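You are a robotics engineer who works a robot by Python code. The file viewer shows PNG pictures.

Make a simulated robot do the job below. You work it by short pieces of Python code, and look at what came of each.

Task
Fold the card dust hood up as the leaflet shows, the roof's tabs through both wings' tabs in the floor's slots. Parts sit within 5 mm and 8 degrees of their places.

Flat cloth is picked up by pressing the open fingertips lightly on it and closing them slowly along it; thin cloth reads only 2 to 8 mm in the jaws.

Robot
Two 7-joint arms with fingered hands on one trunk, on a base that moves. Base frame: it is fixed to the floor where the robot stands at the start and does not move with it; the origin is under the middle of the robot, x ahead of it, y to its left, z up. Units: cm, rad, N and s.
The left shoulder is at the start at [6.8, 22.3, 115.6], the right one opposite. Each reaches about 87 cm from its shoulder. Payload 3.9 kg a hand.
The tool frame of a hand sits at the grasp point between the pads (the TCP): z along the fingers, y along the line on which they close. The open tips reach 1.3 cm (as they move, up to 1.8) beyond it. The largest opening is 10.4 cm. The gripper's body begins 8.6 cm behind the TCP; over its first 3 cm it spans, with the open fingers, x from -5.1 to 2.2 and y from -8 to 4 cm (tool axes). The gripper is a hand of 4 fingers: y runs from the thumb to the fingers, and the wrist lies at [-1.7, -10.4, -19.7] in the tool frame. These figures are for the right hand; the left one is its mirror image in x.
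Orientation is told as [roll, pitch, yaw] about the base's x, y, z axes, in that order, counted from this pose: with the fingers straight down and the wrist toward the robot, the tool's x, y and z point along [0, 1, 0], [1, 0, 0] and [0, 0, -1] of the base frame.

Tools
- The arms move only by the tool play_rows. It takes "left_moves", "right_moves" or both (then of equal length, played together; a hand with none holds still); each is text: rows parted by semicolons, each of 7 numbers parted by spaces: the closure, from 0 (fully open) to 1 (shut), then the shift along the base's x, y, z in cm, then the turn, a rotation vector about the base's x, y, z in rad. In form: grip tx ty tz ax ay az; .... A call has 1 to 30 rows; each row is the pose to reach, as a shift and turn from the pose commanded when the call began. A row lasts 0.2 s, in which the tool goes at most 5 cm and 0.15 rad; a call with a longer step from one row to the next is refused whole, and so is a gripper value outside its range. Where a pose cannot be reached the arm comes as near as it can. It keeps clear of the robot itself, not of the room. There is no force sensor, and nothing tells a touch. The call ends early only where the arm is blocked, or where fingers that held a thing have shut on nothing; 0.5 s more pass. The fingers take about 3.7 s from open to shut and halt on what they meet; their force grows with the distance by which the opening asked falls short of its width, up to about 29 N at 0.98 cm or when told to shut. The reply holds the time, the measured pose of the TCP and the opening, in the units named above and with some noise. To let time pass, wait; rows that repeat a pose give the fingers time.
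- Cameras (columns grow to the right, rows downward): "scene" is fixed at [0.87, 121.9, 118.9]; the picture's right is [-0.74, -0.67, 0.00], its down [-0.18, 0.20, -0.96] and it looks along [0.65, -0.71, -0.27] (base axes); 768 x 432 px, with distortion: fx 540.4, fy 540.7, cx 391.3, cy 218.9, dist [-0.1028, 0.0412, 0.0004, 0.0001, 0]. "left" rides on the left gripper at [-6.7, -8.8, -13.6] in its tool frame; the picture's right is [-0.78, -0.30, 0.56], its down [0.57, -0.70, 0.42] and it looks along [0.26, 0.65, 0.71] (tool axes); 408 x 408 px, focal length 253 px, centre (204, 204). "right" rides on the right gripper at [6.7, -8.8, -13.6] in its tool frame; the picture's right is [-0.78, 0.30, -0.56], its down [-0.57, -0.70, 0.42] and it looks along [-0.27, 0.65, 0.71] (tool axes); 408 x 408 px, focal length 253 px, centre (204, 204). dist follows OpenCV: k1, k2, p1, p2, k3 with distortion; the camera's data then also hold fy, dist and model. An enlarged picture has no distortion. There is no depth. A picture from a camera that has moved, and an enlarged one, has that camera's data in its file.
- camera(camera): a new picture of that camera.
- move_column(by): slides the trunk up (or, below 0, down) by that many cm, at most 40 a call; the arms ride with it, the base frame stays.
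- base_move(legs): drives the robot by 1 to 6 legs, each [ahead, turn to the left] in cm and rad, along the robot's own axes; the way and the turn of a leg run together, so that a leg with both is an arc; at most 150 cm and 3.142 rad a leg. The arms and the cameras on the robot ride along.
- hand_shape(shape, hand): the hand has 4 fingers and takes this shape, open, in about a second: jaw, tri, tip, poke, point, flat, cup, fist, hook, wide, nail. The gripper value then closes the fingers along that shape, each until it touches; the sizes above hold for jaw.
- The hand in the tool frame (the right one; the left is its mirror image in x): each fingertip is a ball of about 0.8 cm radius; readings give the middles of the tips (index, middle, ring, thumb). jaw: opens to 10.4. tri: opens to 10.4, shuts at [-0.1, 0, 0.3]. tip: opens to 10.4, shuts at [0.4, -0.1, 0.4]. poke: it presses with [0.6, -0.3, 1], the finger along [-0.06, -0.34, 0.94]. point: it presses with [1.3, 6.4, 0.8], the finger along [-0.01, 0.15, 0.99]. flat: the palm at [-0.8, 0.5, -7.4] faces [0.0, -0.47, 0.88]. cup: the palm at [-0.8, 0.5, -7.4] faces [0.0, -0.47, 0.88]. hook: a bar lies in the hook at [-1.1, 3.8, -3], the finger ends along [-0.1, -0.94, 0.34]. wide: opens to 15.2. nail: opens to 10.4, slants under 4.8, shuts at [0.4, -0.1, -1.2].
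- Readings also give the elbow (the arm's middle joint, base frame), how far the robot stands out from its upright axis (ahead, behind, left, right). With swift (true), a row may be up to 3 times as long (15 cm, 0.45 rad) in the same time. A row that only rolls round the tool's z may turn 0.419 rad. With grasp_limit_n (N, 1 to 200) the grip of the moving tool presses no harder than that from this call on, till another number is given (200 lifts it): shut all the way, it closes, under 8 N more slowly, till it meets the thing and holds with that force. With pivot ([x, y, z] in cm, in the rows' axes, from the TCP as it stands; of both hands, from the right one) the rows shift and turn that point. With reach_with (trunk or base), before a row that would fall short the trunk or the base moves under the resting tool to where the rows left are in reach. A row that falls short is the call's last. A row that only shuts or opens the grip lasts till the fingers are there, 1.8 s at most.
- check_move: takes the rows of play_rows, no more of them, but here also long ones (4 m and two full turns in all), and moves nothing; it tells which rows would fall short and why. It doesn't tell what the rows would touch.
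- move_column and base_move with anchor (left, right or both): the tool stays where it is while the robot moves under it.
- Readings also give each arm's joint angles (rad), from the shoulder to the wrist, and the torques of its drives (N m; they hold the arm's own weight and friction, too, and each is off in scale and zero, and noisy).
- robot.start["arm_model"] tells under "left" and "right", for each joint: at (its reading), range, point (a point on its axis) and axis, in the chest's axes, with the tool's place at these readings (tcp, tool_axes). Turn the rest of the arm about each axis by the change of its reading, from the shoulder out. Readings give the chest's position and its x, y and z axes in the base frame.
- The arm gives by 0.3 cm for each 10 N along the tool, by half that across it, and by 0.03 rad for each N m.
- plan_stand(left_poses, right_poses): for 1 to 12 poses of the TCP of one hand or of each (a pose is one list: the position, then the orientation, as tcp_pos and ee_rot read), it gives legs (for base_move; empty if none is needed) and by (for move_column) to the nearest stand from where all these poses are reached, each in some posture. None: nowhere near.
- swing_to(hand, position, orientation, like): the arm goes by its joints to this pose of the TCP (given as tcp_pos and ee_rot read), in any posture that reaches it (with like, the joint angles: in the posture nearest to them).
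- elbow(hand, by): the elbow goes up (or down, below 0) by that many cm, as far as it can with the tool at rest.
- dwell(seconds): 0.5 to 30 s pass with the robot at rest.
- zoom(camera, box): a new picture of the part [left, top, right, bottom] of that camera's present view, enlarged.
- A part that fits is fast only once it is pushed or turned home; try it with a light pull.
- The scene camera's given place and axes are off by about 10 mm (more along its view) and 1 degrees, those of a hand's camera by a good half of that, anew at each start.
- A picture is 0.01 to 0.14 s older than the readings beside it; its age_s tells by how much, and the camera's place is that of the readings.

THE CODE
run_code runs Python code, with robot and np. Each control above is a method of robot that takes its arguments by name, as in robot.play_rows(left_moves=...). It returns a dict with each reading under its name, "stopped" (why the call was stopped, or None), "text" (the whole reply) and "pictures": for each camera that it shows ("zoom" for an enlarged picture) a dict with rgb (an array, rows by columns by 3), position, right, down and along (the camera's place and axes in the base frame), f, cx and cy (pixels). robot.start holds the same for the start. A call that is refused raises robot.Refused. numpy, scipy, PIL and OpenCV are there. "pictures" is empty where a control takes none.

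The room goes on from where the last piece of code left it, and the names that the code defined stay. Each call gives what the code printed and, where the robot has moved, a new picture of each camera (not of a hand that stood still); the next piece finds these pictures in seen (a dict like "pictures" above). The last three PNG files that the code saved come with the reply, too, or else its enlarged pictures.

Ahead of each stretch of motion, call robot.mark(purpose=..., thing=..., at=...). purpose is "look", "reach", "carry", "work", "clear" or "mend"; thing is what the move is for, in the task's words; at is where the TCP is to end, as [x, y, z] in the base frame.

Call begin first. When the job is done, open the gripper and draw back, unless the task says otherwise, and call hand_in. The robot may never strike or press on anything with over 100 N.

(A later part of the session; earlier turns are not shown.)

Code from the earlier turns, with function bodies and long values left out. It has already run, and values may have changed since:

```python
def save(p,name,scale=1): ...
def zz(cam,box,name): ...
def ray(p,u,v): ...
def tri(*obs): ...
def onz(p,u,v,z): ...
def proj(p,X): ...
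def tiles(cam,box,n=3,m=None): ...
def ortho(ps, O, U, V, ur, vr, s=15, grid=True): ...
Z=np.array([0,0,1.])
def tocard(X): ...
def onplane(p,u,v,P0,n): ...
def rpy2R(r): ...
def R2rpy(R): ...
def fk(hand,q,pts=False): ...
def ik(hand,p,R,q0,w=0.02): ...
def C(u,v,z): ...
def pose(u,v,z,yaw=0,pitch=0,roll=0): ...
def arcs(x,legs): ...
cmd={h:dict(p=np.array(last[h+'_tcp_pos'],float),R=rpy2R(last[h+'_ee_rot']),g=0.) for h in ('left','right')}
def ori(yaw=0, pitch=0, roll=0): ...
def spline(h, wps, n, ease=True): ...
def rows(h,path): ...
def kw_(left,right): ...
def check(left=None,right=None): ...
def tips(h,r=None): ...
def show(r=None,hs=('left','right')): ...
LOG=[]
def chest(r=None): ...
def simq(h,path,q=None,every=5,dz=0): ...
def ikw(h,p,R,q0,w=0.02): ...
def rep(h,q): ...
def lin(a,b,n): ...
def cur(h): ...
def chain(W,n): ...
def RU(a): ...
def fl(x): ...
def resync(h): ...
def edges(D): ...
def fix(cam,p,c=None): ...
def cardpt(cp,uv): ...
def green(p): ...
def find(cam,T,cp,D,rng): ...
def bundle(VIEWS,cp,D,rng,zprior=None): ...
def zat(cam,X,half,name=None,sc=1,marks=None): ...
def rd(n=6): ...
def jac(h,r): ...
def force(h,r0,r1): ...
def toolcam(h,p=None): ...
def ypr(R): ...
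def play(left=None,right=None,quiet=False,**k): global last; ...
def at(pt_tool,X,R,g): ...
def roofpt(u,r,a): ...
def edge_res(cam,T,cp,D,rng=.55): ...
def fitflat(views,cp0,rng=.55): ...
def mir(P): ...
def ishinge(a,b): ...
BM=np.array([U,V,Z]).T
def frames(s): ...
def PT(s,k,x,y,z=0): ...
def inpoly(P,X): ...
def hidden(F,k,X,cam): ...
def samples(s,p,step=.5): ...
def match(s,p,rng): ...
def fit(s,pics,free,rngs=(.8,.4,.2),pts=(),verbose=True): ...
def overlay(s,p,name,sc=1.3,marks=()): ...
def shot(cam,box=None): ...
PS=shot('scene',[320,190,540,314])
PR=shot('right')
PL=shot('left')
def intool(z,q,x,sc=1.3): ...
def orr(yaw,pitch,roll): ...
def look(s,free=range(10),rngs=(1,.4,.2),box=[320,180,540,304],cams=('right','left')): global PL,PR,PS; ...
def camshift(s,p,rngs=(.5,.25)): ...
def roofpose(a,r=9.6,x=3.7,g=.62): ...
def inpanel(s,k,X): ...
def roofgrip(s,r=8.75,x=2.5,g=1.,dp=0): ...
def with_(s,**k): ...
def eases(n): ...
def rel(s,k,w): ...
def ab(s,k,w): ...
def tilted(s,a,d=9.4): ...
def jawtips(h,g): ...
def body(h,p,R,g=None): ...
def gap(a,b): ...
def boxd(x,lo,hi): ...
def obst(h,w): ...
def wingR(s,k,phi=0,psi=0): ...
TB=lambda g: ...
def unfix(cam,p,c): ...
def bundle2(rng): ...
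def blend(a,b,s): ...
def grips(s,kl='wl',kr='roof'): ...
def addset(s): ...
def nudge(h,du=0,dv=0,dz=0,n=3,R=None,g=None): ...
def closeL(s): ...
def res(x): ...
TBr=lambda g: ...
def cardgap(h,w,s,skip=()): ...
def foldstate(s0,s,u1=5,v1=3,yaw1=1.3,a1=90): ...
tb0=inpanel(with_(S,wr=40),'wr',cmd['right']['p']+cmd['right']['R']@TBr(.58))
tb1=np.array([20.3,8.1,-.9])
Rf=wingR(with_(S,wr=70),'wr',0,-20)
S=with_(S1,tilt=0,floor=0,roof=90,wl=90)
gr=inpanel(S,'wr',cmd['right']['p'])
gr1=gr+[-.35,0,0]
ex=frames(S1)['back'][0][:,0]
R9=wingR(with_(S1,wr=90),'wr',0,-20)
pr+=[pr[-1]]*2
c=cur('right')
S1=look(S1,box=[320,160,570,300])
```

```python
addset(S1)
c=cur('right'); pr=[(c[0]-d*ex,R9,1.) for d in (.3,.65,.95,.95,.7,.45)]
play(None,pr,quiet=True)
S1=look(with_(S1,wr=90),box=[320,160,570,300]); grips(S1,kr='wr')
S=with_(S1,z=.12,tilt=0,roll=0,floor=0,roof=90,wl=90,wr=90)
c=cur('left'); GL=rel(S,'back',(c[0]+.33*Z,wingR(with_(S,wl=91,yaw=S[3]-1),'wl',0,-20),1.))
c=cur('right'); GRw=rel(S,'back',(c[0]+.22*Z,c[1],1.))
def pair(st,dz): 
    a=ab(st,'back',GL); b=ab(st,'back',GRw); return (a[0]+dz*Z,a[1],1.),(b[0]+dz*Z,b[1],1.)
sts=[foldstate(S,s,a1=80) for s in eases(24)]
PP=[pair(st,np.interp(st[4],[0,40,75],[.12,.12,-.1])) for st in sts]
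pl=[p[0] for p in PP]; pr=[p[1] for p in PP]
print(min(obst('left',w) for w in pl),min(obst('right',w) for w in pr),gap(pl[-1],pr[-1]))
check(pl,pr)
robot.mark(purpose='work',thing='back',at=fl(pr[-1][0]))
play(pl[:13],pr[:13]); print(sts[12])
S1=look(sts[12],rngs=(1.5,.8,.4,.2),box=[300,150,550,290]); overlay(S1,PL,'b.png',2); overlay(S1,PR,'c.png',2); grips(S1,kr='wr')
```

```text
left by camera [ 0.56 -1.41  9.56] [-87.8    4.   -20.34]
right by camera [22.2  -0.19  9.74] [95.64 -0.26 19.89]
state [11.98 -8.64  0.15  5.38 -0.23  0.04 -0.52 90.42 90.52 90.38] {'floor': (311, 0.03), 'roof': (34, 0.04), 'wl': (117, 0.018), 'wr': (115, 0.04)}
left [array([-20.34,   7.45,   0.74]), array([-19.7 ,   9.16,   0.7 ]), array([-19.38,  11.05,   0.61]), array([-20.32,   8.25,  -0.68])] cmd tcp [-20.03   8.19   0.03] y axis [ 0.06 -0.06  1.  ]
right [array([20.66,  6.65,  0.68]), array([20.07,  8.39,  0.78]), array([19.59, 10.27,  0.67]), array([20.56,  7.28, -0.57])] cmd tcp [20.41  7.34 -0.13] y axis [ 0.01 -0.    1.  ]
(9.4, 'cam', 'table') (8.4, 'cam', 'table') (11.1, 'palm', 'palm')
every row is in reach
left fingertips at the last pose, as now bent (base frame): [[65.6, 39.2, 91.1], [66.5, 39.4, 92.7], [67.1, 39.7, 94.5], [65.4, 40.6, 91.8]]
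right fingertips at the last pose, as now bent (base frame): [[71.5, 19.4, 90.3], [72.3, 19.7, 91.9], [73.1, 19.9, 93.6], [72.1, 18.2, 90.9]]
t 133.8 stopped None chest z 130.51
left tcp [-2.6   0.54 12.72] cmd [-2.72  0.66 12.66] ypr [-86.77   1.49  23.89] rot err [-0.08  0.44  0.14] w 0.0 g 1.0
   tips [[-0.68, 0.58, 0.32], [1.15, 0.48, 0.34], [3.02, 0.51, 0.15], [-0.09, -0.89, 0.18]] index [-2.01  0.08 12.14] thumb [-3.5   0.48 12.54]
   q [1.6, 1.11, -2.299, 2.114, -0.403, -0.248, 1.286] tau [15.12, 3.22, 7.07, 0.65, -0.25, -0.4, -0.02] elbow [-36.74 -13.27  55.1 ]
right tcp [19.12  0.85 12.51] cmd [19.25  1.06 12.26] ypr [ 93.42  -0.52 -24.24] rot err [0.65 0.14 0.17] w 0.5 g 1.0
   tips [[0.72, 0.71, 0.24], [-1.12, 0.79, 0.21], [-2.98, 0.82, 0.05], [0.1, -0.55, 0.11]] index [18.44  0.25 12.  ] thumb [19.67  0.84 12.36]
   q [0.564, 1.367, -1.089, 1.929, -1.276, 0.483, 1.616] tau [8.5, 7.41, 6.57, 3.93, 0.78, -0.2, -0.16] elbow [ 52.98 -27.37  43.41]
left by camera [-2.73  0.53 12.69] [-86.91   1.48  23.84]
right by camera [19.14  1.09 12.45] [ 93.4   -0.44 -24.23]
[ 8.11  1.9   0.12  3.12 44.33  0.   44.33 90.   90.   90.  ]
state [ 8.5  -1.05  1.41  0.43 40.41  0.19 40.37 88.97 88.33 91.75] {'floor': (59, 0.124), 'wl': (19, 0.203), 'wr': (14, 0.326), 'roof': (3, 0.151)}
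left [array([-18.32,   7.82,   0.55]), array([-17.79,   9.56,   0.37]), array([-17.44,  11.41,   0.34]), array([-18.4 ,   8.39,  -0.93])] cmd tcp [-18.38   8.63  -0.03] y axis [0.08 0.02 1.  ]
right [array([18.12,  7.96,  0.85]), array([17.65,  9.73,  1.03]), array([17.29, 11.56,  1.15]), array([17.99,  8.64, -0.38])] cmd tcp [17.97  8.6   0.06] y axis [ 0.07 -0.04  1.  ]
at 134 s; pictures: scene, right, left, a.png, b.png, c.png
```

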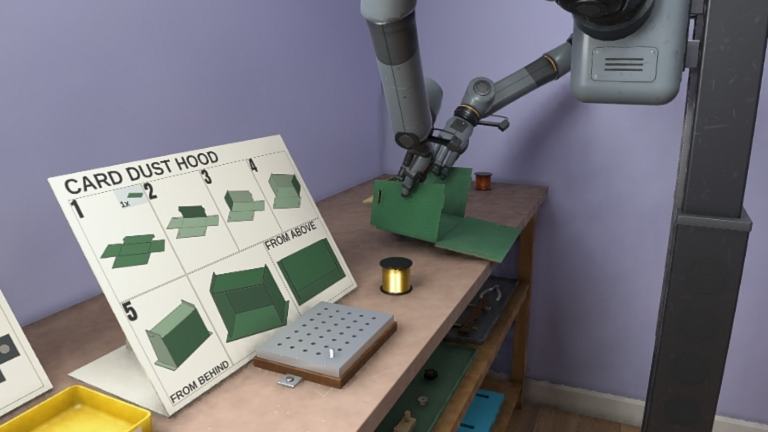

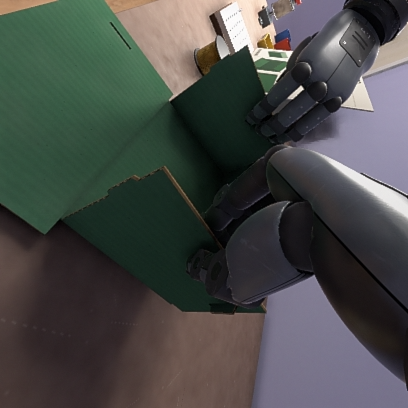

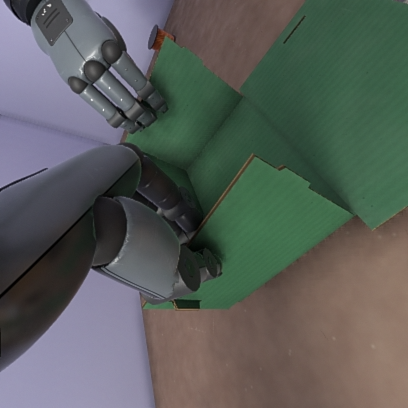

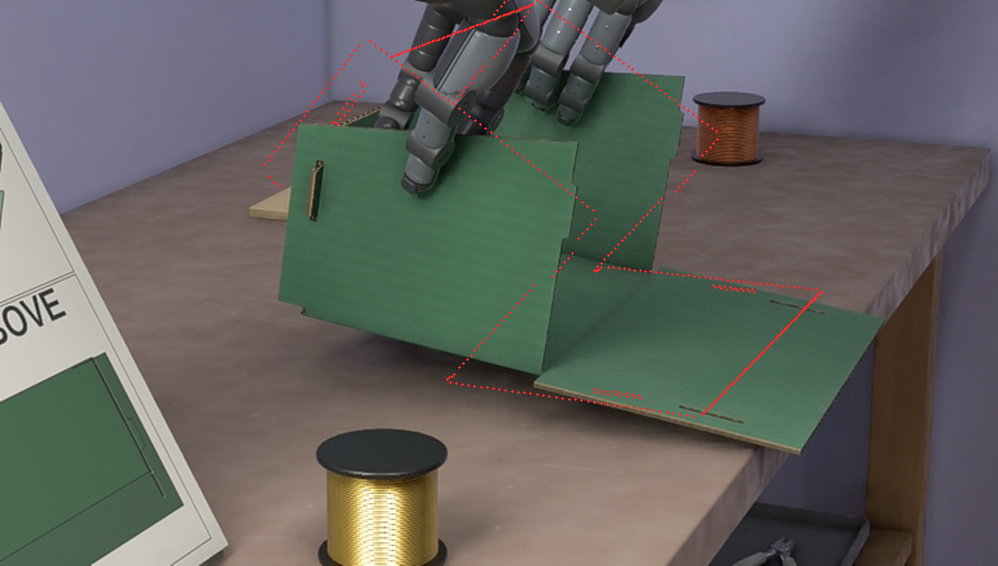

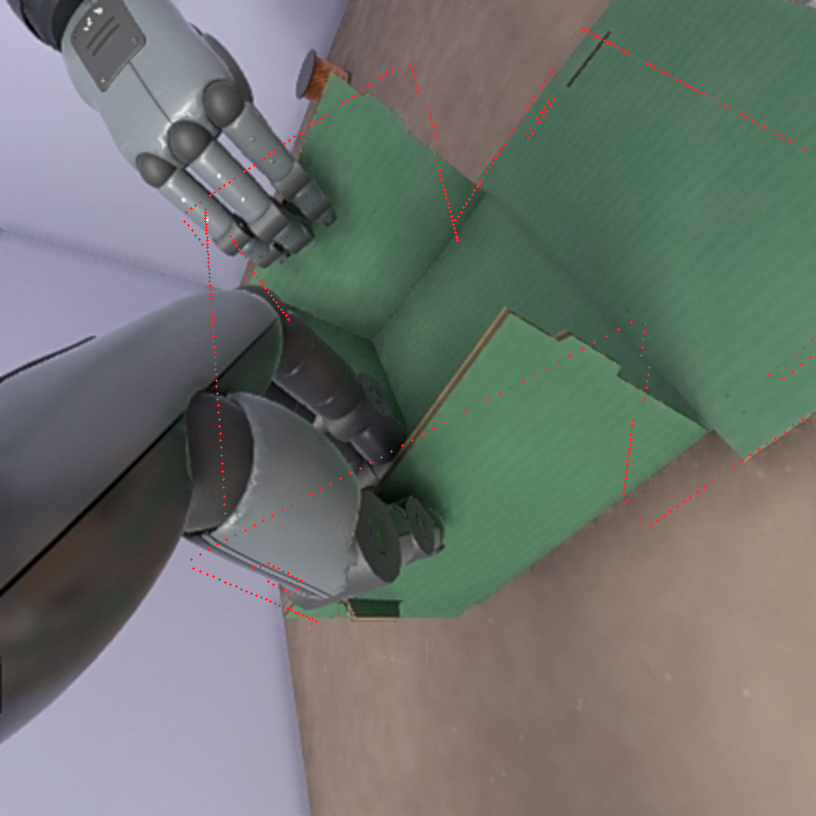

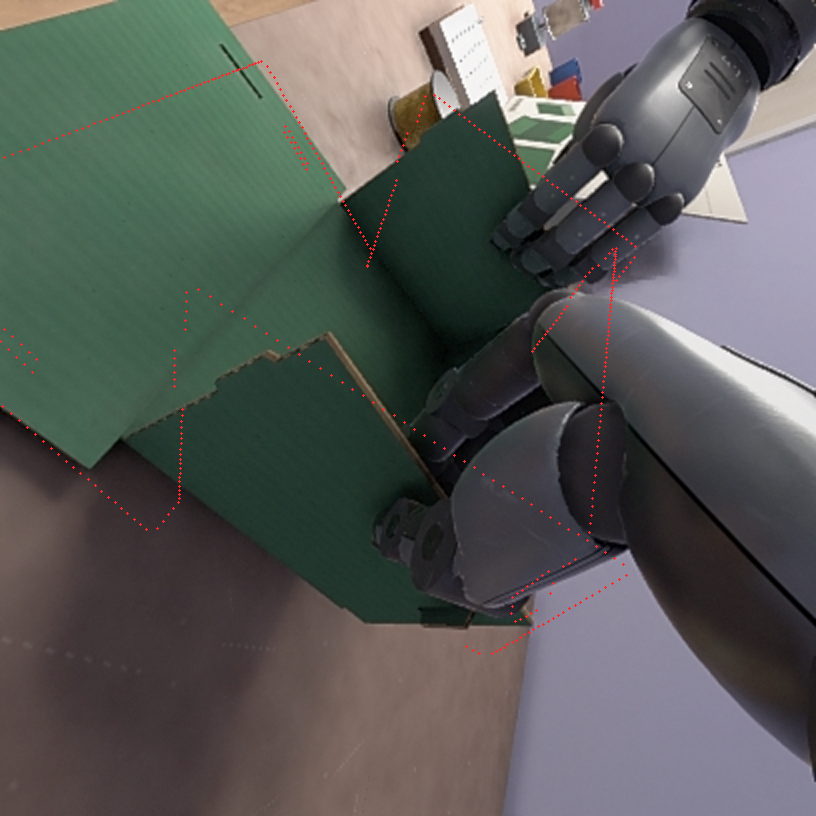

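```python
S1=fit(with_(S,u=8.5,v=-5,z=1.7,tilt=10,floor=3,yaw=3),[],[0,1,2,3,4,6],rngs=(5,),pts=[(PS,'floor',(-12.8,-14,.15),np.array([800,448])/1.3),(PS,'floor',(-12.8,0,.15),np.array([535,382])/1.3),(PS,'floor',(12.8,-14,.15),np.array([881,319])/1.3),(PS,'wl',(-23.6,.18,-.15),np.array([577,142])/1.3),(PS,'wl',(-21.42,15.5,-.15),np.array([297,125])/1.3),(PL,'wl',(-23.6,.18,-.15),np.array([510,313])/2),(PR,'floor',(12.8,0,.15),np.array([90,468])/2)])
S1=look(S1,box=[300,150,550,290]); overlay(S1,PL,'b.png',2); overlay(S1,PR,'c.png',2); grips(S1,kr='wr'); print(tocard(PT(S1,'floor',0,-14,-.15)))
```

```text
state [ 8.5  -5.5   2.18  3.35  7.83  0.   -1.11 90.   90.   90.  ] {}
state [ 8.38 -5.54  2.01  3.39  8.02  0.91 -0.38 90.48 89.76 90.5 ] {'floor': (190, 0.023), 'roof': (26, 0.009), 'wl': (108, 0.014), 'wr': (101, 0.014)}
left [array([-19.96,   7.55,   0.71]), array([-20.45,   9.31,   0.63]), array([-21.14,  11.06,   0.68]), array([-20.28,   8.09,  -0.75])] cmd tcp [-20.42   8.24   0.16] y axis [ 0.01 -0.01  1.  ]
right [array([20.25,  6.78,  0.66]), array([20.79,  8.54,  0.74]), array([21.46, 10.28,  0.78]), array([20.54,  7.34, -0.6 ])] cmd tcp [20.49  7.34 -0.16] y axis [ 0. -0.  1.]
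[  9.16 -19.35  -0.18]
at 134 s; pictures: a.png, b.png, c.png
```

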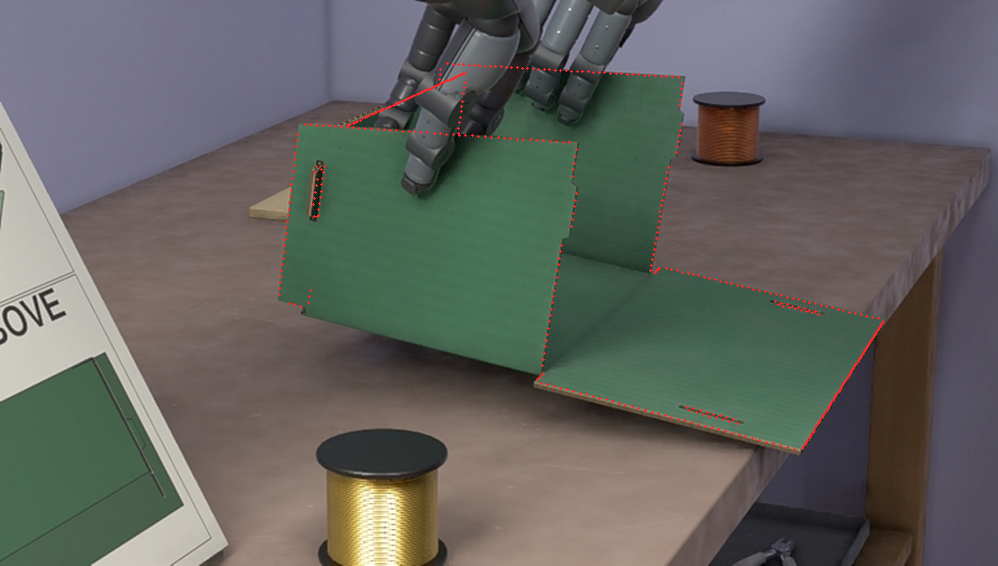

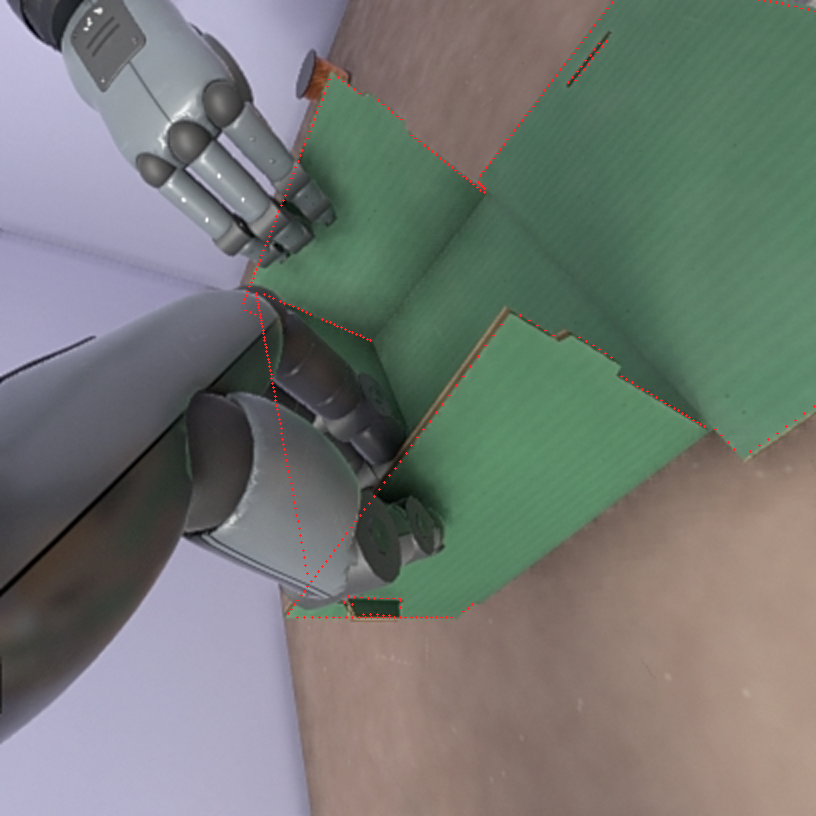

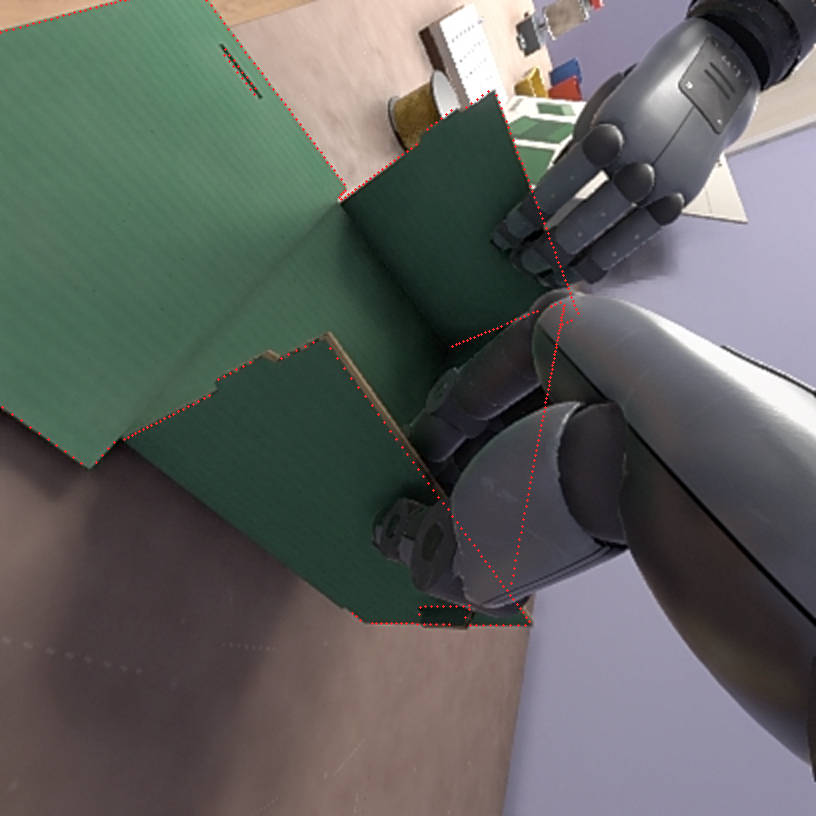

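```python
addset(S1)
GL=rel(S1,'back',cur('left')); GRw=rel(S1,'back',cur('right')); print(GL[0],GRw[0])
def knee(tilt,elev,ve=-10.5,u=2.5,yaw=1.3,lift=0):
    e=np.radians(elev); return np.array([u,ve+14*np.cos(e),.14+lift+14*np.sin(e),yaw,tilt,0,tilt-elev,90,90,90])
robot.mark(purpose='carry',thing='card dust hood',at=fl(ab(knee(45,45,lift=1),'back',GRw)[0]))
z0=[toolcam(h)[0] for h in ('left','right')]
last=robot.move_column(by=15); LOG.append(last)
z1_=[toolcam(h)[0] for h in ('left','right')]; print([(b-a)@BM for a,b in zip(z0,z1_)])
for h in cmd: cmd[h]['p']=cmd[h]['p']+15*Z
show()
S2=with_(S1,z=S1[2]+15); PR=shot('right'); PL=shot('left'); PS=shot('scene',[280,80,580,250])
S2=fit(S2,[PS,PR,PL],[0,1,2,3,4,5],rngs=(2,1,.4)); S2=fit(S2,[PS,PR,PL],range(10),rngs=(.4,.2)); overlay(S2,PS,'a.png'); grips(S2,kr='wr')
```

```text
[-10.88   8.24   9.42] [11.08  7.34  9.49]
[array([ 0.16, -0.02, 15.17]), array([ 0.08, -0.05, 14.79])]
t 136.1 stopped None chest z 145.55
left tcp [-2.63  0.66 27.46] cmd [-2.72  0.66 27.66] ypr [-87.06   1.6   24.18] rot err [ 0.13  0.21 -0.16] w 0.0 g 1.0
   tips [[-0.68, 0.58, 0.32], [1.15, 0.48, 0.34], [2.94, 0.53, 0.0], [-0.07, -0.89, 0.26]] index [-2.04  0.2  26.87] thumb [-3.53  0.65 27.22]
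   q [1.609, 1.103, -2.309, 2.108, -0.433, -0.251, 1.316] tau [15.17, 4.61, 6.34, 1.23, 0.05, -0.39, 0.2] elbow [-36.6  -13.26  70.14]
right tcp [19.21  1.14 27.18] cmd [19.25  1.06 27.26] ypr [ 93.54  -0.17 -24.35] rot err [ 0.36 -0.09  0.28] w 0.49 g 1.0
   tips [[0.72, 0.71, 0.24], [-1.12, 0.79, 0.21], [-2.93, 0.65, -0.05], [0.1, -0.55, 0.11]] index [18.54  0.54 26.67] thumb [19.76  1.13 27.04]
   q [0.571, 1.363, -1.1, 1.925, -1.288, 0.48, 1.621] tau [10.05, 8.53, 7.54, 3.54, 1.07, -0.25, 0.05] elbow [ 52.86 -27.21  58.34]
state [ 8.33 -4.53 16.31  3.12 13.04  1.17 -0.38 90.48 89.76 90.5 ] {'floor': (240, 0.045), 'roof': (27, 0.088), 'wl': (117, 0.113), 'wr': (107, 0.089)}
state [ 8.27 -4.55 16.39  3.13 12.97  0.86 -0.73 90.93 91.4  89.15] {'floor': (232, 0.025), 'roof': (24, 0.051), 'wl': (110, 0.088), 'wr': (110, 0.072)}
left [array([-20.31,   7.43,   0.63]), array([-20.65,   9.23,   0.53]), array([-21.34,  10.92,   0.58]), array([-20.47,   8.03,  -0.84])] cmd tcp [-20.52   8.14  -0.09] y axis [-0.01 -0.01  1.  ]
right [array([20.22,  6.67,  0.77]), array([20.61,  8.46,  0.88]), array([21.22, 10.19,  0.77]), array([20.5 ,  7.26, -0.48])] cmd tcp [20.63  7.35  0.04] y axis [-0.03 -0.01  1.  ]
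at 136 s; pictures: scene, right, left, a.png
```

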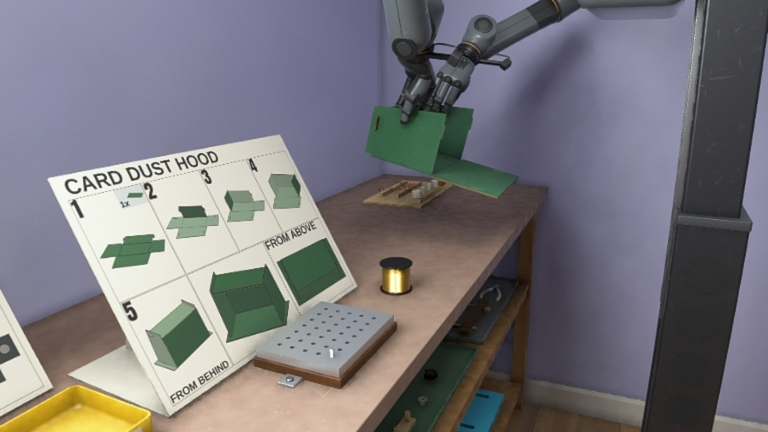

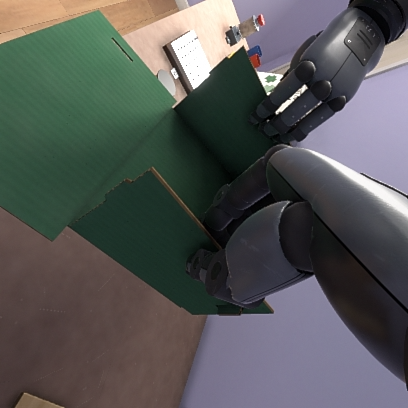

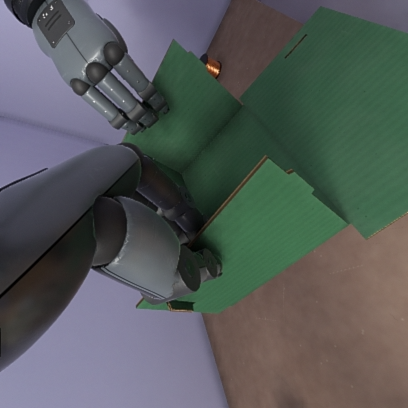

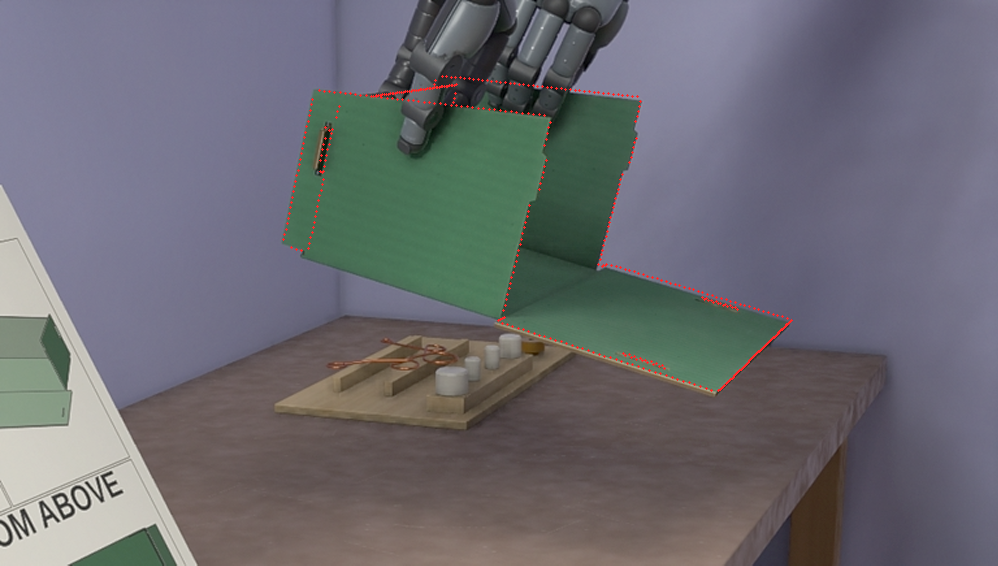

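```python
S2=with_(S2,roof=90,wl=90,wr=90,floor=0)
GL=rel(S2,'back',cur('left')); GRw=rel(S2,'back',cur('right')); print(GL[0],GRw[0])
T0=S2[4]
def pair(st,dz=0,lean=0):
    out=[]
    for G in (GL,GRw):
        a=ab(st,'back',G); b=ab(with_(st,tilt=st[4]+lean),'back',G); out.append((a[0]+dz*Z,b[1],1.))
    return out
K0=knee(47,47,lift=.5)
PP=[pair(S2+(K0-S2)*s,0,4*s) for s in eases(15)]; pl=[p[0] for p in PP]; pr=[p[1] for p in PP]
print([tocard(PT(S2+(K0-S2)*s,'floor',-12.8,-14,0)).round(1).tolist() for s in eases(15)[::2]],ypr(pl[-1][1]))
K1=knee(76,12); K2=knee(82,0)
PP2=[pair(K0+(K1-K0)*s,0,4-26*s) for s in np.linspace(0,1,9)[1:]]+[pair(K1+(K2-K1)*s,0,-22-4*s) for s in (.33,.66,1)]
print([tocard(p[0][0]).round(1).tolist() for p in PP2])
print(min(obst('left',p[0]) for p in PP+PP2),min(obst('right',p[1]) for p in PP+PP2))
simq('left',[p[0] for p in PP+PP2]); simq('right',[p[1] for p in PP+PP2]); check([p[0] for p in PP+PP2],[p[1] for p in PP+PP2])
```

```text
[-10.86   8.14   9.52] [11.11  7.35  9.63]
[[-4.0, -18.7, 13.0], [-4.7, -18.0, 11.5], [-5.7, -17.0, 9.5], [-6.7, -15.7, 7.3], [-7.8, -14.3, 5.1], [-8.8, -12.8, 3.1], [-9.6, -11.6, 1.6], [-10.1, -10.8, 0.6]] [-88.38   0.45  62.36]
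[[-8.3, -2.9, 22.2], [-8.3, -3.1, 21.1], [-8.3, -3.4, 19.9], [-8.3, -3.6, 18.7], [-8.2, -3.8, 17.4], [-8.2, -4.0, 16.0], [-8.2, -4.2, 14.7], [-8.2, -4.3, 13.3], [-8.2, -4.6, 12.0], [-8.2, -4.8, 10.8], [-8.2, -5.0, 9.5]]
(7.2, 'cam', 'table') (6.4, 'cam', 'table')
left 4 [ 1.48  1.17 -2.29  2.16 -0.66 -0.45  1.27] err 0.00 elbow [-38.64 -14.8   67.67] wrist [-13.91 -10.65  44.06]
left 9 [ 1.28  1.17 -2.3   2.12 -0.99 -0.75  1.26] err 0.00 elbow [-39.95 -16.04  63.7 ] wrist [-16.41 -16.27  38.73]
left 14 [ 1.15  1.12 -2.32  2.02 -1.18 -0.97  1.24] err 0.00 elbow [-39.86 -16.39  60.39] wrist [-18.22 -19.53  34.  ]
left 19 [ 1.    0.96 -2.3   1.82 -1.23 -1.07  1.28] err 0.00 elbow [-37.72 -15.92  55.13] wrist [-18.12 -21.08  27.5 ]
left 24 [ 0.85  0.79 -2.28  1.54 -1.27 -1.15  1.35] err 0.00 elbow [-34.89 -16.79  49.48] wrist [-18.05 -22.49  20.2 ]
left 25 [ 0.82  0.76 -2.28  1.48 -1.27 -1.16  1.36] err 0.00 elbow [-34.26 -17.16  48.34] wrist [-18.04 -22.83  18.71]
right 4 [ 0.54  1.38 -1.15  2.02 -1.59  0.25  1.79] err 0.00 elbow [ 53.01 -27.99  58.47] wrist [28.44 -9.42 43.51]
right 9 [ 0.06  1.17 -0.73  2.1  -2.36  0.24  2.1 ] err 0.00 elbow [ 51.76 -34.74  50.55] wrist [ 25.96 -15.58  38.29]
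right 14 [-0.16  0.97 -0.63  2.07 -2.63  0.13  1.99] err 0.00 elbow [ 48.79 -40.12  45.7 ] wrist [ 24.16 -19.18  33.63]
right 19 [-0.16  0.88 -0.72  1.88 -2.73 -0.04  1.97] err 0.00 elbow [ 47.01 -40.48  43.66] wrist [ 24.25 -20.55  26.97]
right 24 [-0.14  0.76 -0.79  1.62 -2.83 -0.24  1.97] err 0.00 elbow [ 44.29 -40.1   41.08] wrist [ 24.32 -21.77  19.57]
right 25 [-0.13  0.73 -0.8   1.56 -2.83 -0.29  1.95] err 0.00 elbow [ 43.67 -39.92  40.56] wrist [ 24.33 -22.09  18.08]
every row is in reach
left fingertips at the last pose, as now bent (base frame): [[65.1, 41.5, 90.9], [65.7, 41.7, 92.5], [66.2, 41.9, 94.4], [64.8, 42.9, 91.5]]
right fingertips at the last pose, as now bent (base frame): [[71.0, 21.8, 90.1], [71.5, 22.1, 91.8], [72.1, 22.2, 93.6], [71.4, 20.6, 90.7]]
at 136 s; pictures: scene
```

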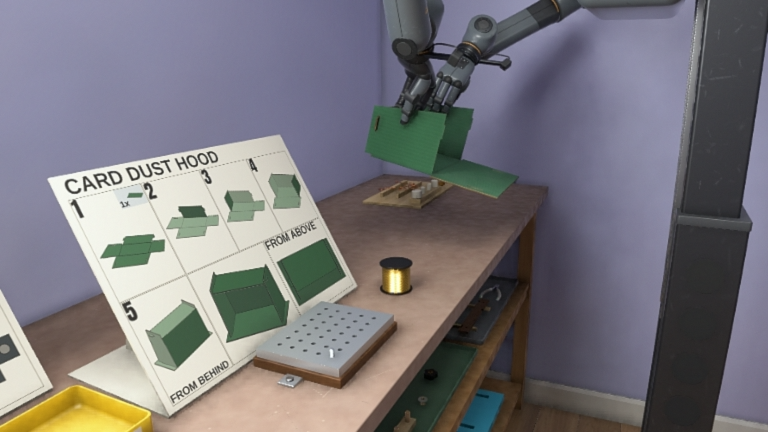

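```python
c=cur('right'); q=np.array(last['right_joint angles'])
for i in range(6):
    q,e=ikw('right',c[0],c[1],q+np.array([.25,0,-.25,0,.15,0,0])); rep('right',q)
    if i in (3,5): simq('right',[p[1] for p in PP+PP2],q=q,every=9)
```

```text
right [ 0.77  1.41 -1.34  1.94 -1.16  0.39  1.56] tcp [19.25  1.06 27.26] ypr [ 93.25   0.14 -24.15] elbow [ 52.58 -25.68  61.11] wrist [30.01 -4.84 45.9 ]
right [ 0.94  1.43 -1.56  1.95 -1.02  0.3   1.46] tcp [19.25  1.06 27.26] ypr [ 93.25   0.14 -24.15] elbow [ 52.24 -24.49  63.14] wrist [30.01 -4.84 45.9 ]
right [ 1.08  1.43 -1.74  1.97 -0.86  0.24  1.33] tcp [19.25  1.06 27.26] ypr [ 93.25   0.14 -24.15] elbow [ 51.84 -23.58  64.68] wrist [30.01 -4.84 45.9 ]
right [ 1.18  1.43 -1.88  2.   -0.7   0.19  1.18] tcp [19.25  1.06 27.26] ypr [ 93.25   0.14 -24.15] elbow [ 51.5  -22.95  65.78] wrist [30.01 -4.84 45.9 ]
right 8 [ 0.74  1.36 -1.65  2.09 -1.07 -0.31  1.08] err 0.00 elbow [ 52.29 -25.73  59.02] wrist [ 26.46 -14.45  39.46]
right 17 [ 0.57  1.12 -1.69  1.88 -1.43 -0.64  1.12] err 0.00 elbow [ 49.83 -25.65  51.79] wrist [ 24.21 -20.05  29.77]
right 25 [ 0.5   0.85 -1.76  1.43 -1.67 -0.8   1.35] err 0.00 elbow [ 44.97 -25.27  45.21] wrist [ 24.33 -22.09  18.08]
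right [ 1.25  1.42 -1.97  2.02 -0.54  0.15  1.04] tcp [19.25  1.06 27.26] ypr [ 93.25   0.14 -24.15] elbow [ 51.23 -22.52  66.55] wrist [30.01 -4.84 45.9 ]
right [ 1.29  1.42 -2.04  2.05 -0.4   0.11  0.91] tcp [19.25  1.06 27.26] ypr [ 93.25   0.14 -24.15] elbow [ 51.04 -22.24  67.09] wrist [30.01 -4.84 45.9 ]
right 8 [ 0.53  1.34 -1.44  2.1  -0.94 -0.26  0.86] err 0.00 elbow [ 52.71 -28.33  56.71] wrist [ 26.46 -14.45  39.46]
right 17 [ 0.35  1.12 -1.42  1.87 -1.52 -0.5   1.09] err 0.00 elbow [ 50.3  -29.76  49.71] wrist [ 24.21 -20.05  29.77]
right 25 [ 0.35  0.86 -1.54  1.44 -1.83 -0.69  1.38] err 0.00 elbow [ 45.62 -28.52  44.13] wrist [ 24.33 -22.09  18.08]
at 136 s; pictures: none, as the robot has not moved
```

```python
last=robot.elbow(hand='right',by=6); LOG.append(last); show(hs=('right',))
check(pl,pr); play(pl,pr)
BOX=[300,110,600,280]
S1=look(K0,[0,1,2,3,4,5],rngs=(2,1,.4),box=BOX); S1=look(S1,rngs=(.4,.2),box=BOX); grips(S1,kr='wr'); print([tocard(PT(S1,'floor',x,-14,-.15)) for x in (-12.8,12.8)])
```

```text
t 137.5 stopped None chest z 145.64
right tcp [19.19  1.12 27.24] cmd [19.25  1.06 27.26] ypr [ 93.54  -0.06 -24.35] rot err [ 0.26 -0.12  0.28] w 0.49 g 1.0
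   tips [[0.72, 0.71, 0.24], [-1.12, 0.79, 0.21], [-2.93, 0.65, -0.05], [0.1, -0.55, 0.11]] index [18.51  0.52 26.73] thumb [19.74  1.11 27.1 ]
   q [0.995, 1.431, -1.648, 1.967, -0.932, 0.264, 1.377] tau [10.2, 5.29, 7.26, 3.23, 0.62, 0.01, 0.0] elbow [ 51.96 -23.95  63.88]
every row is in reach
left fingertips at the last pose, as now bent (base frame): [[67.3, 42.3, 104.7], [68.1, 42.6, 106.3], [68.7, 42.8, 108.1], [67.1, 43.7, 105.3]]
right fingertips at the last pose, as now bent (base frame): [[72.8, 22.5, 104.1], [73.5, 22.8, 105.8], [74.2, 23.0, 107.5], [73.3, 21.3, 104.8]]
t 141.0 stopped None chest z 145.41
left tcp [-8.31 -2.56 23.35] cmd [-8.32 -2.61 23.32] ypr [-87.98   0.52  61.88] rot err [-0.09  0.48  0.41] w 0.0 g 1.0
   tips [[-0.68, 0.58, 0.32], [1.15, 0.48, 0.34], [2.94, 0.53, 0.0], [0.01, -0.91, 0.18]] index [-7.74 -2.58 22.59] thumb [-9.23 -2.43 23.28]
   q [1.025, 1.182, -2.166, 2.032, -1.211, -0.883, 1.189] tau [11.14, 5.1, 4.53, 4.35, -0.71, -0.74, 0.15] elbow [-41.63 -18.61  59.03]
right tcp [13.51 -2.8  22.94] cmd [13.65 -2.73 22.82] ypr [ 91.36   0.69 -62.22] rot err [0.18 0.01 0.58] w 0.49 g 1.0
   tips [[0.72, 0.71, 0.24], [-1.12, 0.79, 0.21], [-3.01, 0.71, 0.06], [0.1, -0.55, 0.11]] index [12.81 -2.94 22.18] thumb [14.06 -2.74 22.81]
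   q [0.737, 1.196, -1.813, 1.997, -1.309, -0.661, 1.089] tau [8.02, 4.66, 4.86, 5.89, -0.15, -0.57, -0.01] elbow [ 50.25 -23.73  55.29]
left by camera [-8.27 -2.57 23.55] [-88.01   0.44  61.95]
right by camera [13.6  -2.92 22.92] [ 91.34   0.64 -62.22]
state [ 2.47  0.03 11.11  1.33 51.55 -0.14  0.   90.   90.   90.  ] {'floor': (250, 0.041), 'roof': (39, 0.083), 'wl': (111, 0.083), 'wr': (105, 0.072)}
state [ 2.47  0.02 11.15  1.41 51.08 -0.16 -0.75 90.94 90.51 90.46] {'floor': (250, 0.043), 'roof': (40, 0.016), 'wl': (108, 0.049), 'wr': (108, 0.111)}
left [array([-20.17,   7.59,   0.73]), array([-20.5 ,   9.39,   0.63]), array([-21.17,  11.09,   0.69]), array([-20.45,   8.25,  -0.76])] cmd tcp [-20.51   8.01   0.1 ] y axis [ 0.01 -0.    1.  ]
right [array([20.5 ,  6.44,  0.54]), array([20.88,  8.24,  0.63]), array([21.4 , 10.07,  0.56]), array([20.74,  7.03, -0.71])] cmd tcp [20.66  7.15 -0.22] y axis [ 0.   -0.01  1.  ]
[array([-10.08,  -8.82,   0.02]), array([15.51, -8.19,  0.09])]
at 141 s; pictures: scene, right, left, a.png
```

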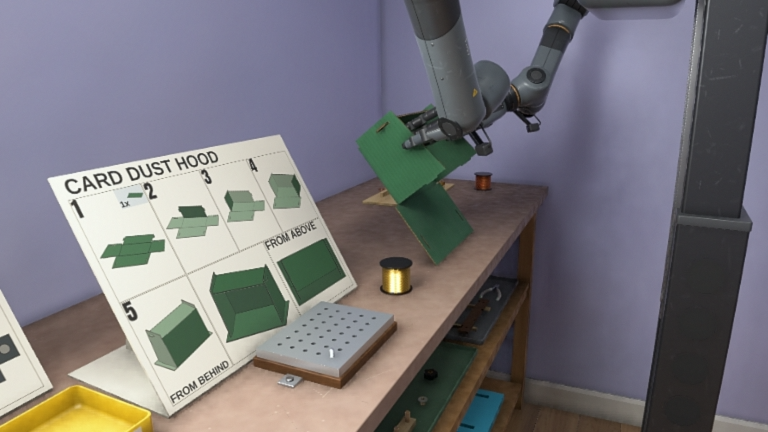

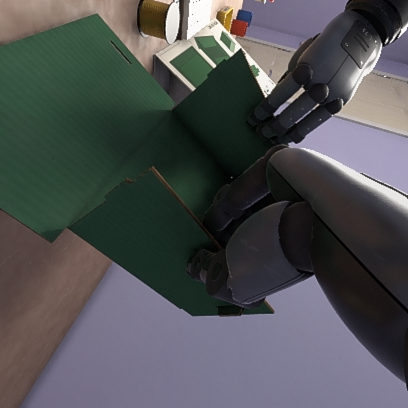

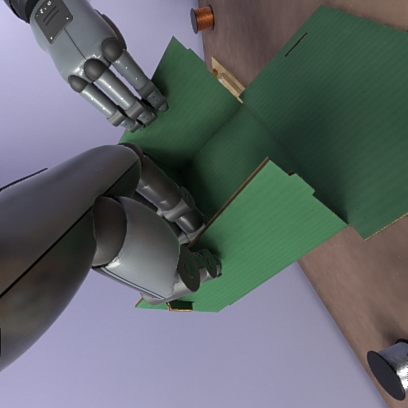

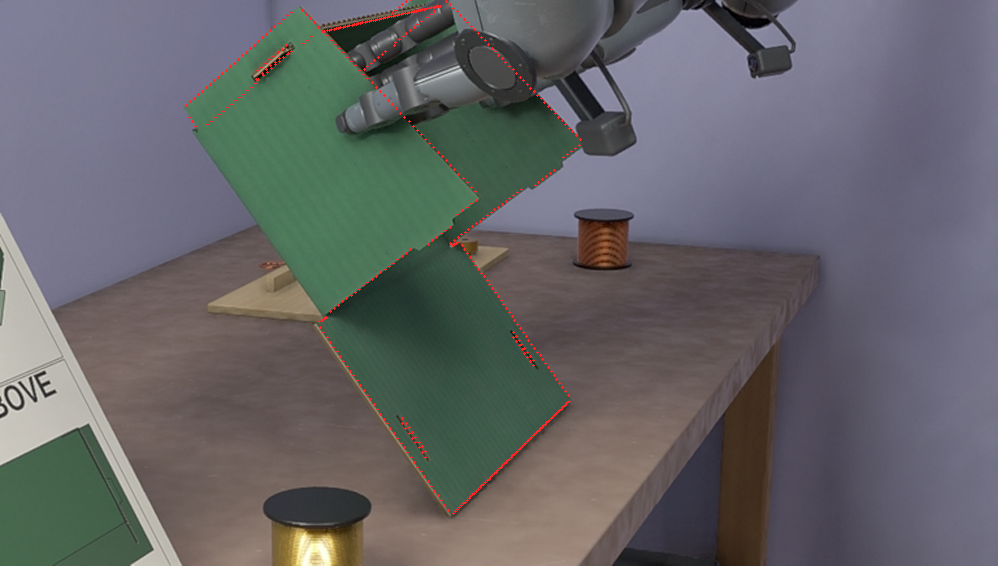

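```python
addset(S1)
K0=knee(51.3,51.8,ve=-8.6)
GL=rel(K0,'back',cur('left')); GRw=rel(K0,'back',cur('right')); print(GL[0],GRw[0])
K1=knee(75,14,ve=-8.6); K2=knee(81,1,ve=-8.6)
sts=[K0+(K1-K0)*s for s in (.06,.15,.26,.38,.5,.61,.72,.82,.91,1)]+[K1+(K2-K1)*s for s in (.27,.52,.74,.9,1)]
PP=[pair(st,0,-(st[4]-51.3)*.8) for st in sts]; pl=[p[0] for p in PP]; pr=[p[1] for p in PP]
robot.mark(purpose='work',thing='back',at=fl(pr[-1][0]))
check(pl,pr); play(pl,pr)
BOX=[330,160,560,290]
S1=look(K2,[0,1,2,3,4,6],rngs=(2,1,.4),box=BOX); S1=look(S1,rngs=(.4,.2),box=BOX); grips(S1,kr='wr'); print([tocard(PT(S1,'floor',x,-14,-.15)) for x in (-12.8,12.8)]); overlay(S1,PL,'b.png',2); overlay(S1,PR,'c.png',2)
```

```text
[-10.88   8.     9.5 ] [11.08  7.22  9.67]
every row is in reach
left fingertips at the last pose, as now bent (base frame): [[67.0, 42.1, 91.1], [67.7, 42.3, 92.8], [68.1, 42.4, 94.7], [66.8, 43.5, 91.8]]
right fingertips at the last pose, as now bent (base frame): [[72.9, 22.4, 90.3], [73.4, 22.7, 92.0], [74.0, 22.8, 93.8], [73.3, 21.2, 91.0]]
t 144.6 stopped None chest z 145.59
left tcp [-8.13 -3.    9.87] cmd [-8.19 -2.98  9.77] ypr [-87.75  -0.06  67.9 ] rot err [-0.58  0.24  0.59] w 0.0 g 1.0
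   tips [[-0.68, 0.58, 0.32], [1.15, 0.48, 0.34], [2.97, 0.39, -0.15], [0.29, -0.71, 0.22]] index [-7.55 -2.94  9.12] thumb [-8.85 -2.71 10.06]
   q [0.749, 0.81, -2.122, 1.459, -1.363, -1.058, 1.365] tau [8.21, 3.15, 2.0, 2.77, -0.69, -0.02, 0.0] elbow [-35.77 -18.73  48.08]
right tcp [13.49 -2.67  9.55] cmd [13.77 -2.77  9.02] ypr [ 91.13   0.17 -68.24] rot err [0.64 0.07 0.44] w 0.48 g 1.0
   tips [[0.72, 0.6, 0.2], [-1.1, 0.69, 0.26], [-3.03, 0.69, -0.05], [-0.53, -0.68, 0.14]] index [12.9  -2.77  8.81] thumb [14.16 -2.33  9.99]
   q [0.599, 0.827, -1.847, 1.412, -1.609, -0.845, 1.382] tau [3.42, 3.74, -1.06, 3.17, 0.02, 1.52, 0.08] elbow [ 44.3  -22.81  46.11]
left by camera [-8.13 -3.23  9.9 ] [-87.82   0.09  67.87]
right by camera [13.51 -2.43  9.53] [ 91.16   0.34 -68.33]
state [ 2.36  4.92  1.24 -1.37 90.47  0.   90.42 90.   90.   90.  ] {'floor': (48, 0.198), 'roof': (15, 0.105), 'wl': (37, 0.085), 'wr': (21, 0.216)}
state [ 1.78  3.76  1.5  -2.15 94.68  2.02 92.07 83.16 93.4  81.65] {'floor': (54, 0.019), 'roof': (5, 0.006), 'wl': (19, 0.096), 'wr': (28, 0.171)}
left [array([-17.74,   7.89,   1.27]), array([-16.89,   9.51,   1.11]), array([-16.51,  11.35,   0.96]), array([-17.41,   8.76,  -0.05])] cmd tcp [-17.49   8.47   0.61] y axis [0.02 0.03 1.  ]
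right [array([16.17,  8.13,  0.66]), array([15.29,  9.73,  0.74]), array([14.71, 11.59,  0.76]), array([15.77,  9.32, -0.61])] cmd tcp [16.49  8.42 -0.16] y axis [-0.08 -0.04  1.  ]
[array([-11.55,  -9.73,   1.17]), array([ 14.01, -10.69,   0.26])]
at 145 s; pictures: scene, right, left, a.png, b.png, c.png
```

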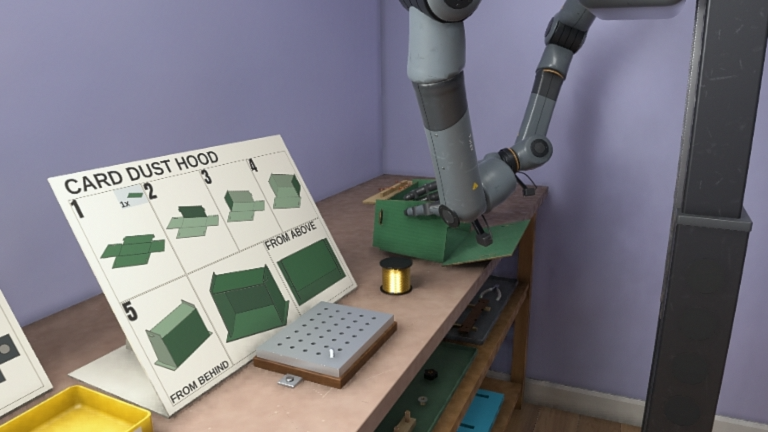

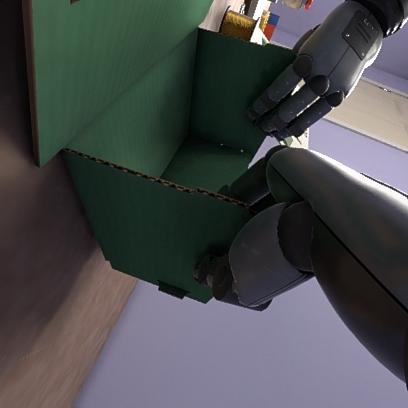

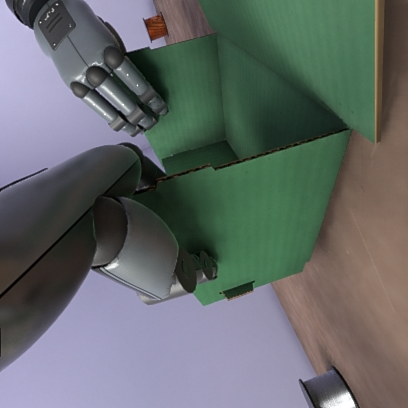

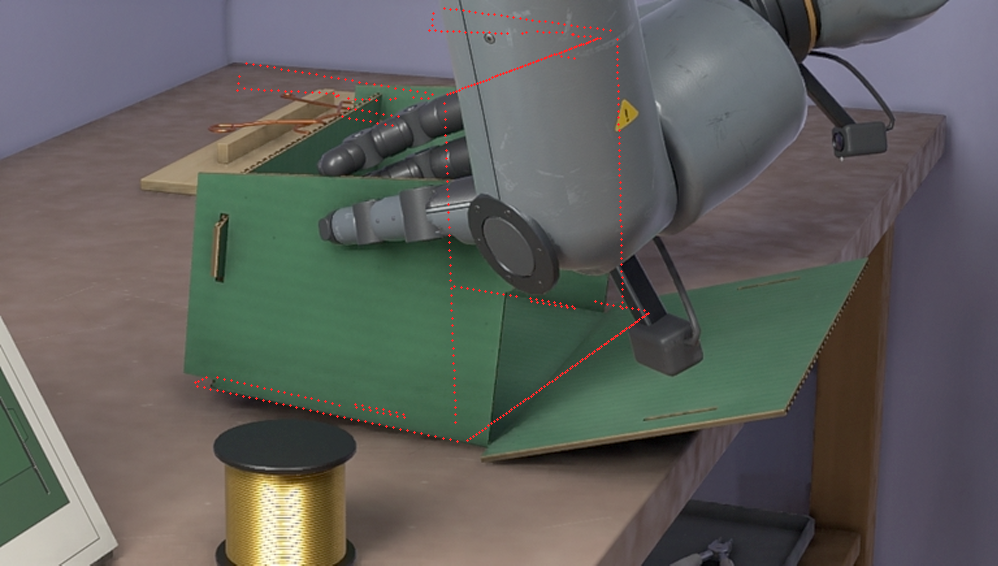

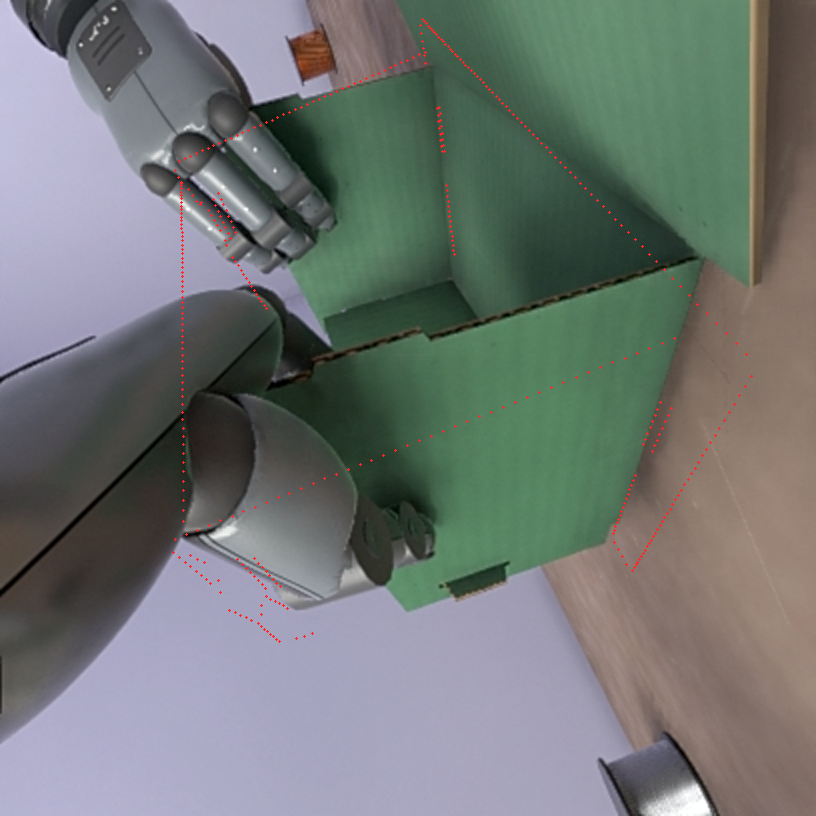

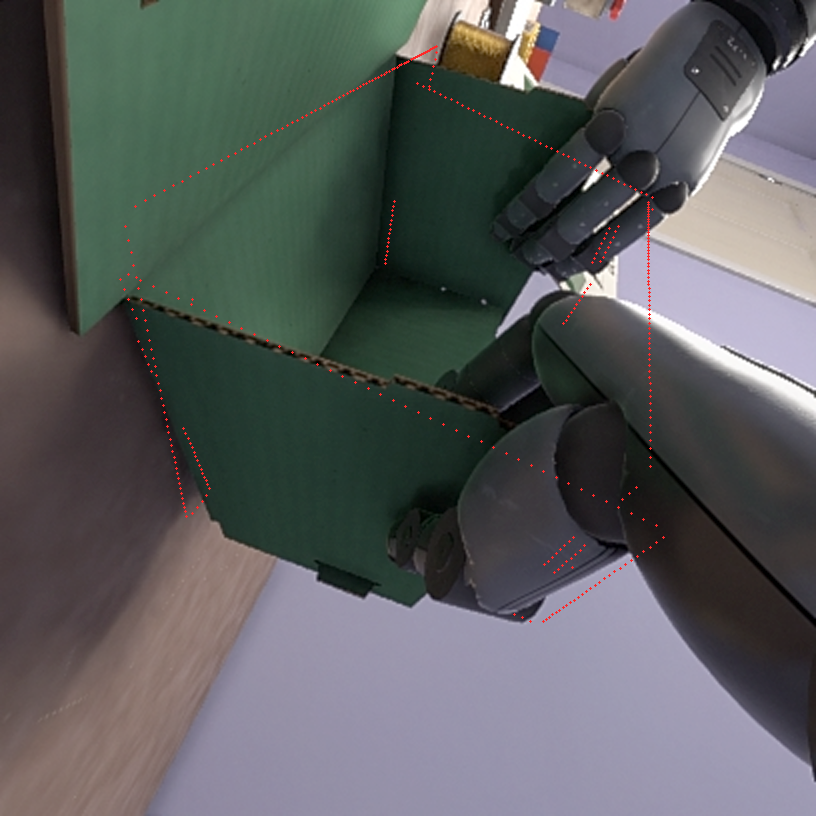

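```python
S1=fit(np.array([2.5,-10,.2,1,3,0,20,90,90,90]),[],[0,1,2,3,4,6],rngs=(5,),pts=[(PS,'floor',(-12.8,-14,.15),np.array([785,410])/1.3),(PS,'floor',(-12.8,0,.15),np.array([482,457])/1.3),(PS,'floor',(12.8,-14,.15),np.array([867,257])/1.3),(PS,'wl',(-21.42,15.5,-.15),np.array([198,174])/1.3),(PL,'wl',(-21.42,15.5,-.15),np.array([407,610])/2),(PR,'floor',(12.8,0,.15),np.array([80,333])/2),(PL,'floor',(-12.8,0,.15),np.array([748,286])/2)])
S1=look(S1,box=BOX); grips(S1,kr='wr'); overlay(S1,PL,'b.png',2); overlay(S1,PR,'c.png',2)
```

```text
state [ 3.16 -9.03  0.06  3.83  5.49  0.   21.62 90.   90.   90.  ] {}
state [ 3.09 -8.97  0.08  3.77  5.42 -0.01 21.43 90.34 90.73 91.11] {'floor': (155, 0.016), 'roof': (66, 0.011), 'wl': (110, 0.05), 'wr': (91, 0.074)}
left [array([-19.42,   7.32,   0.66]), array([-21.03,   8.19,   0.56]), array([-22.87,   8.59,   0.46]), array([-20.31,   7.71,  -0.63])] cmd tcp [-20.01   7.6    0.03] y axis [-0.01 -0.03  1.  ]
right [array([19.13,  6.59,  0.61]), array([20.72,  7.47,  0.64]), array([22.58,  8.08,  0.6 ]), array([20.26,  7.05, -0.7 ])] cmd tcp [19.38  6.3  -0.23] y axis [0.01 0.04 1.  ]
at 145 s; pictures: a.png, b.png, c.png
```

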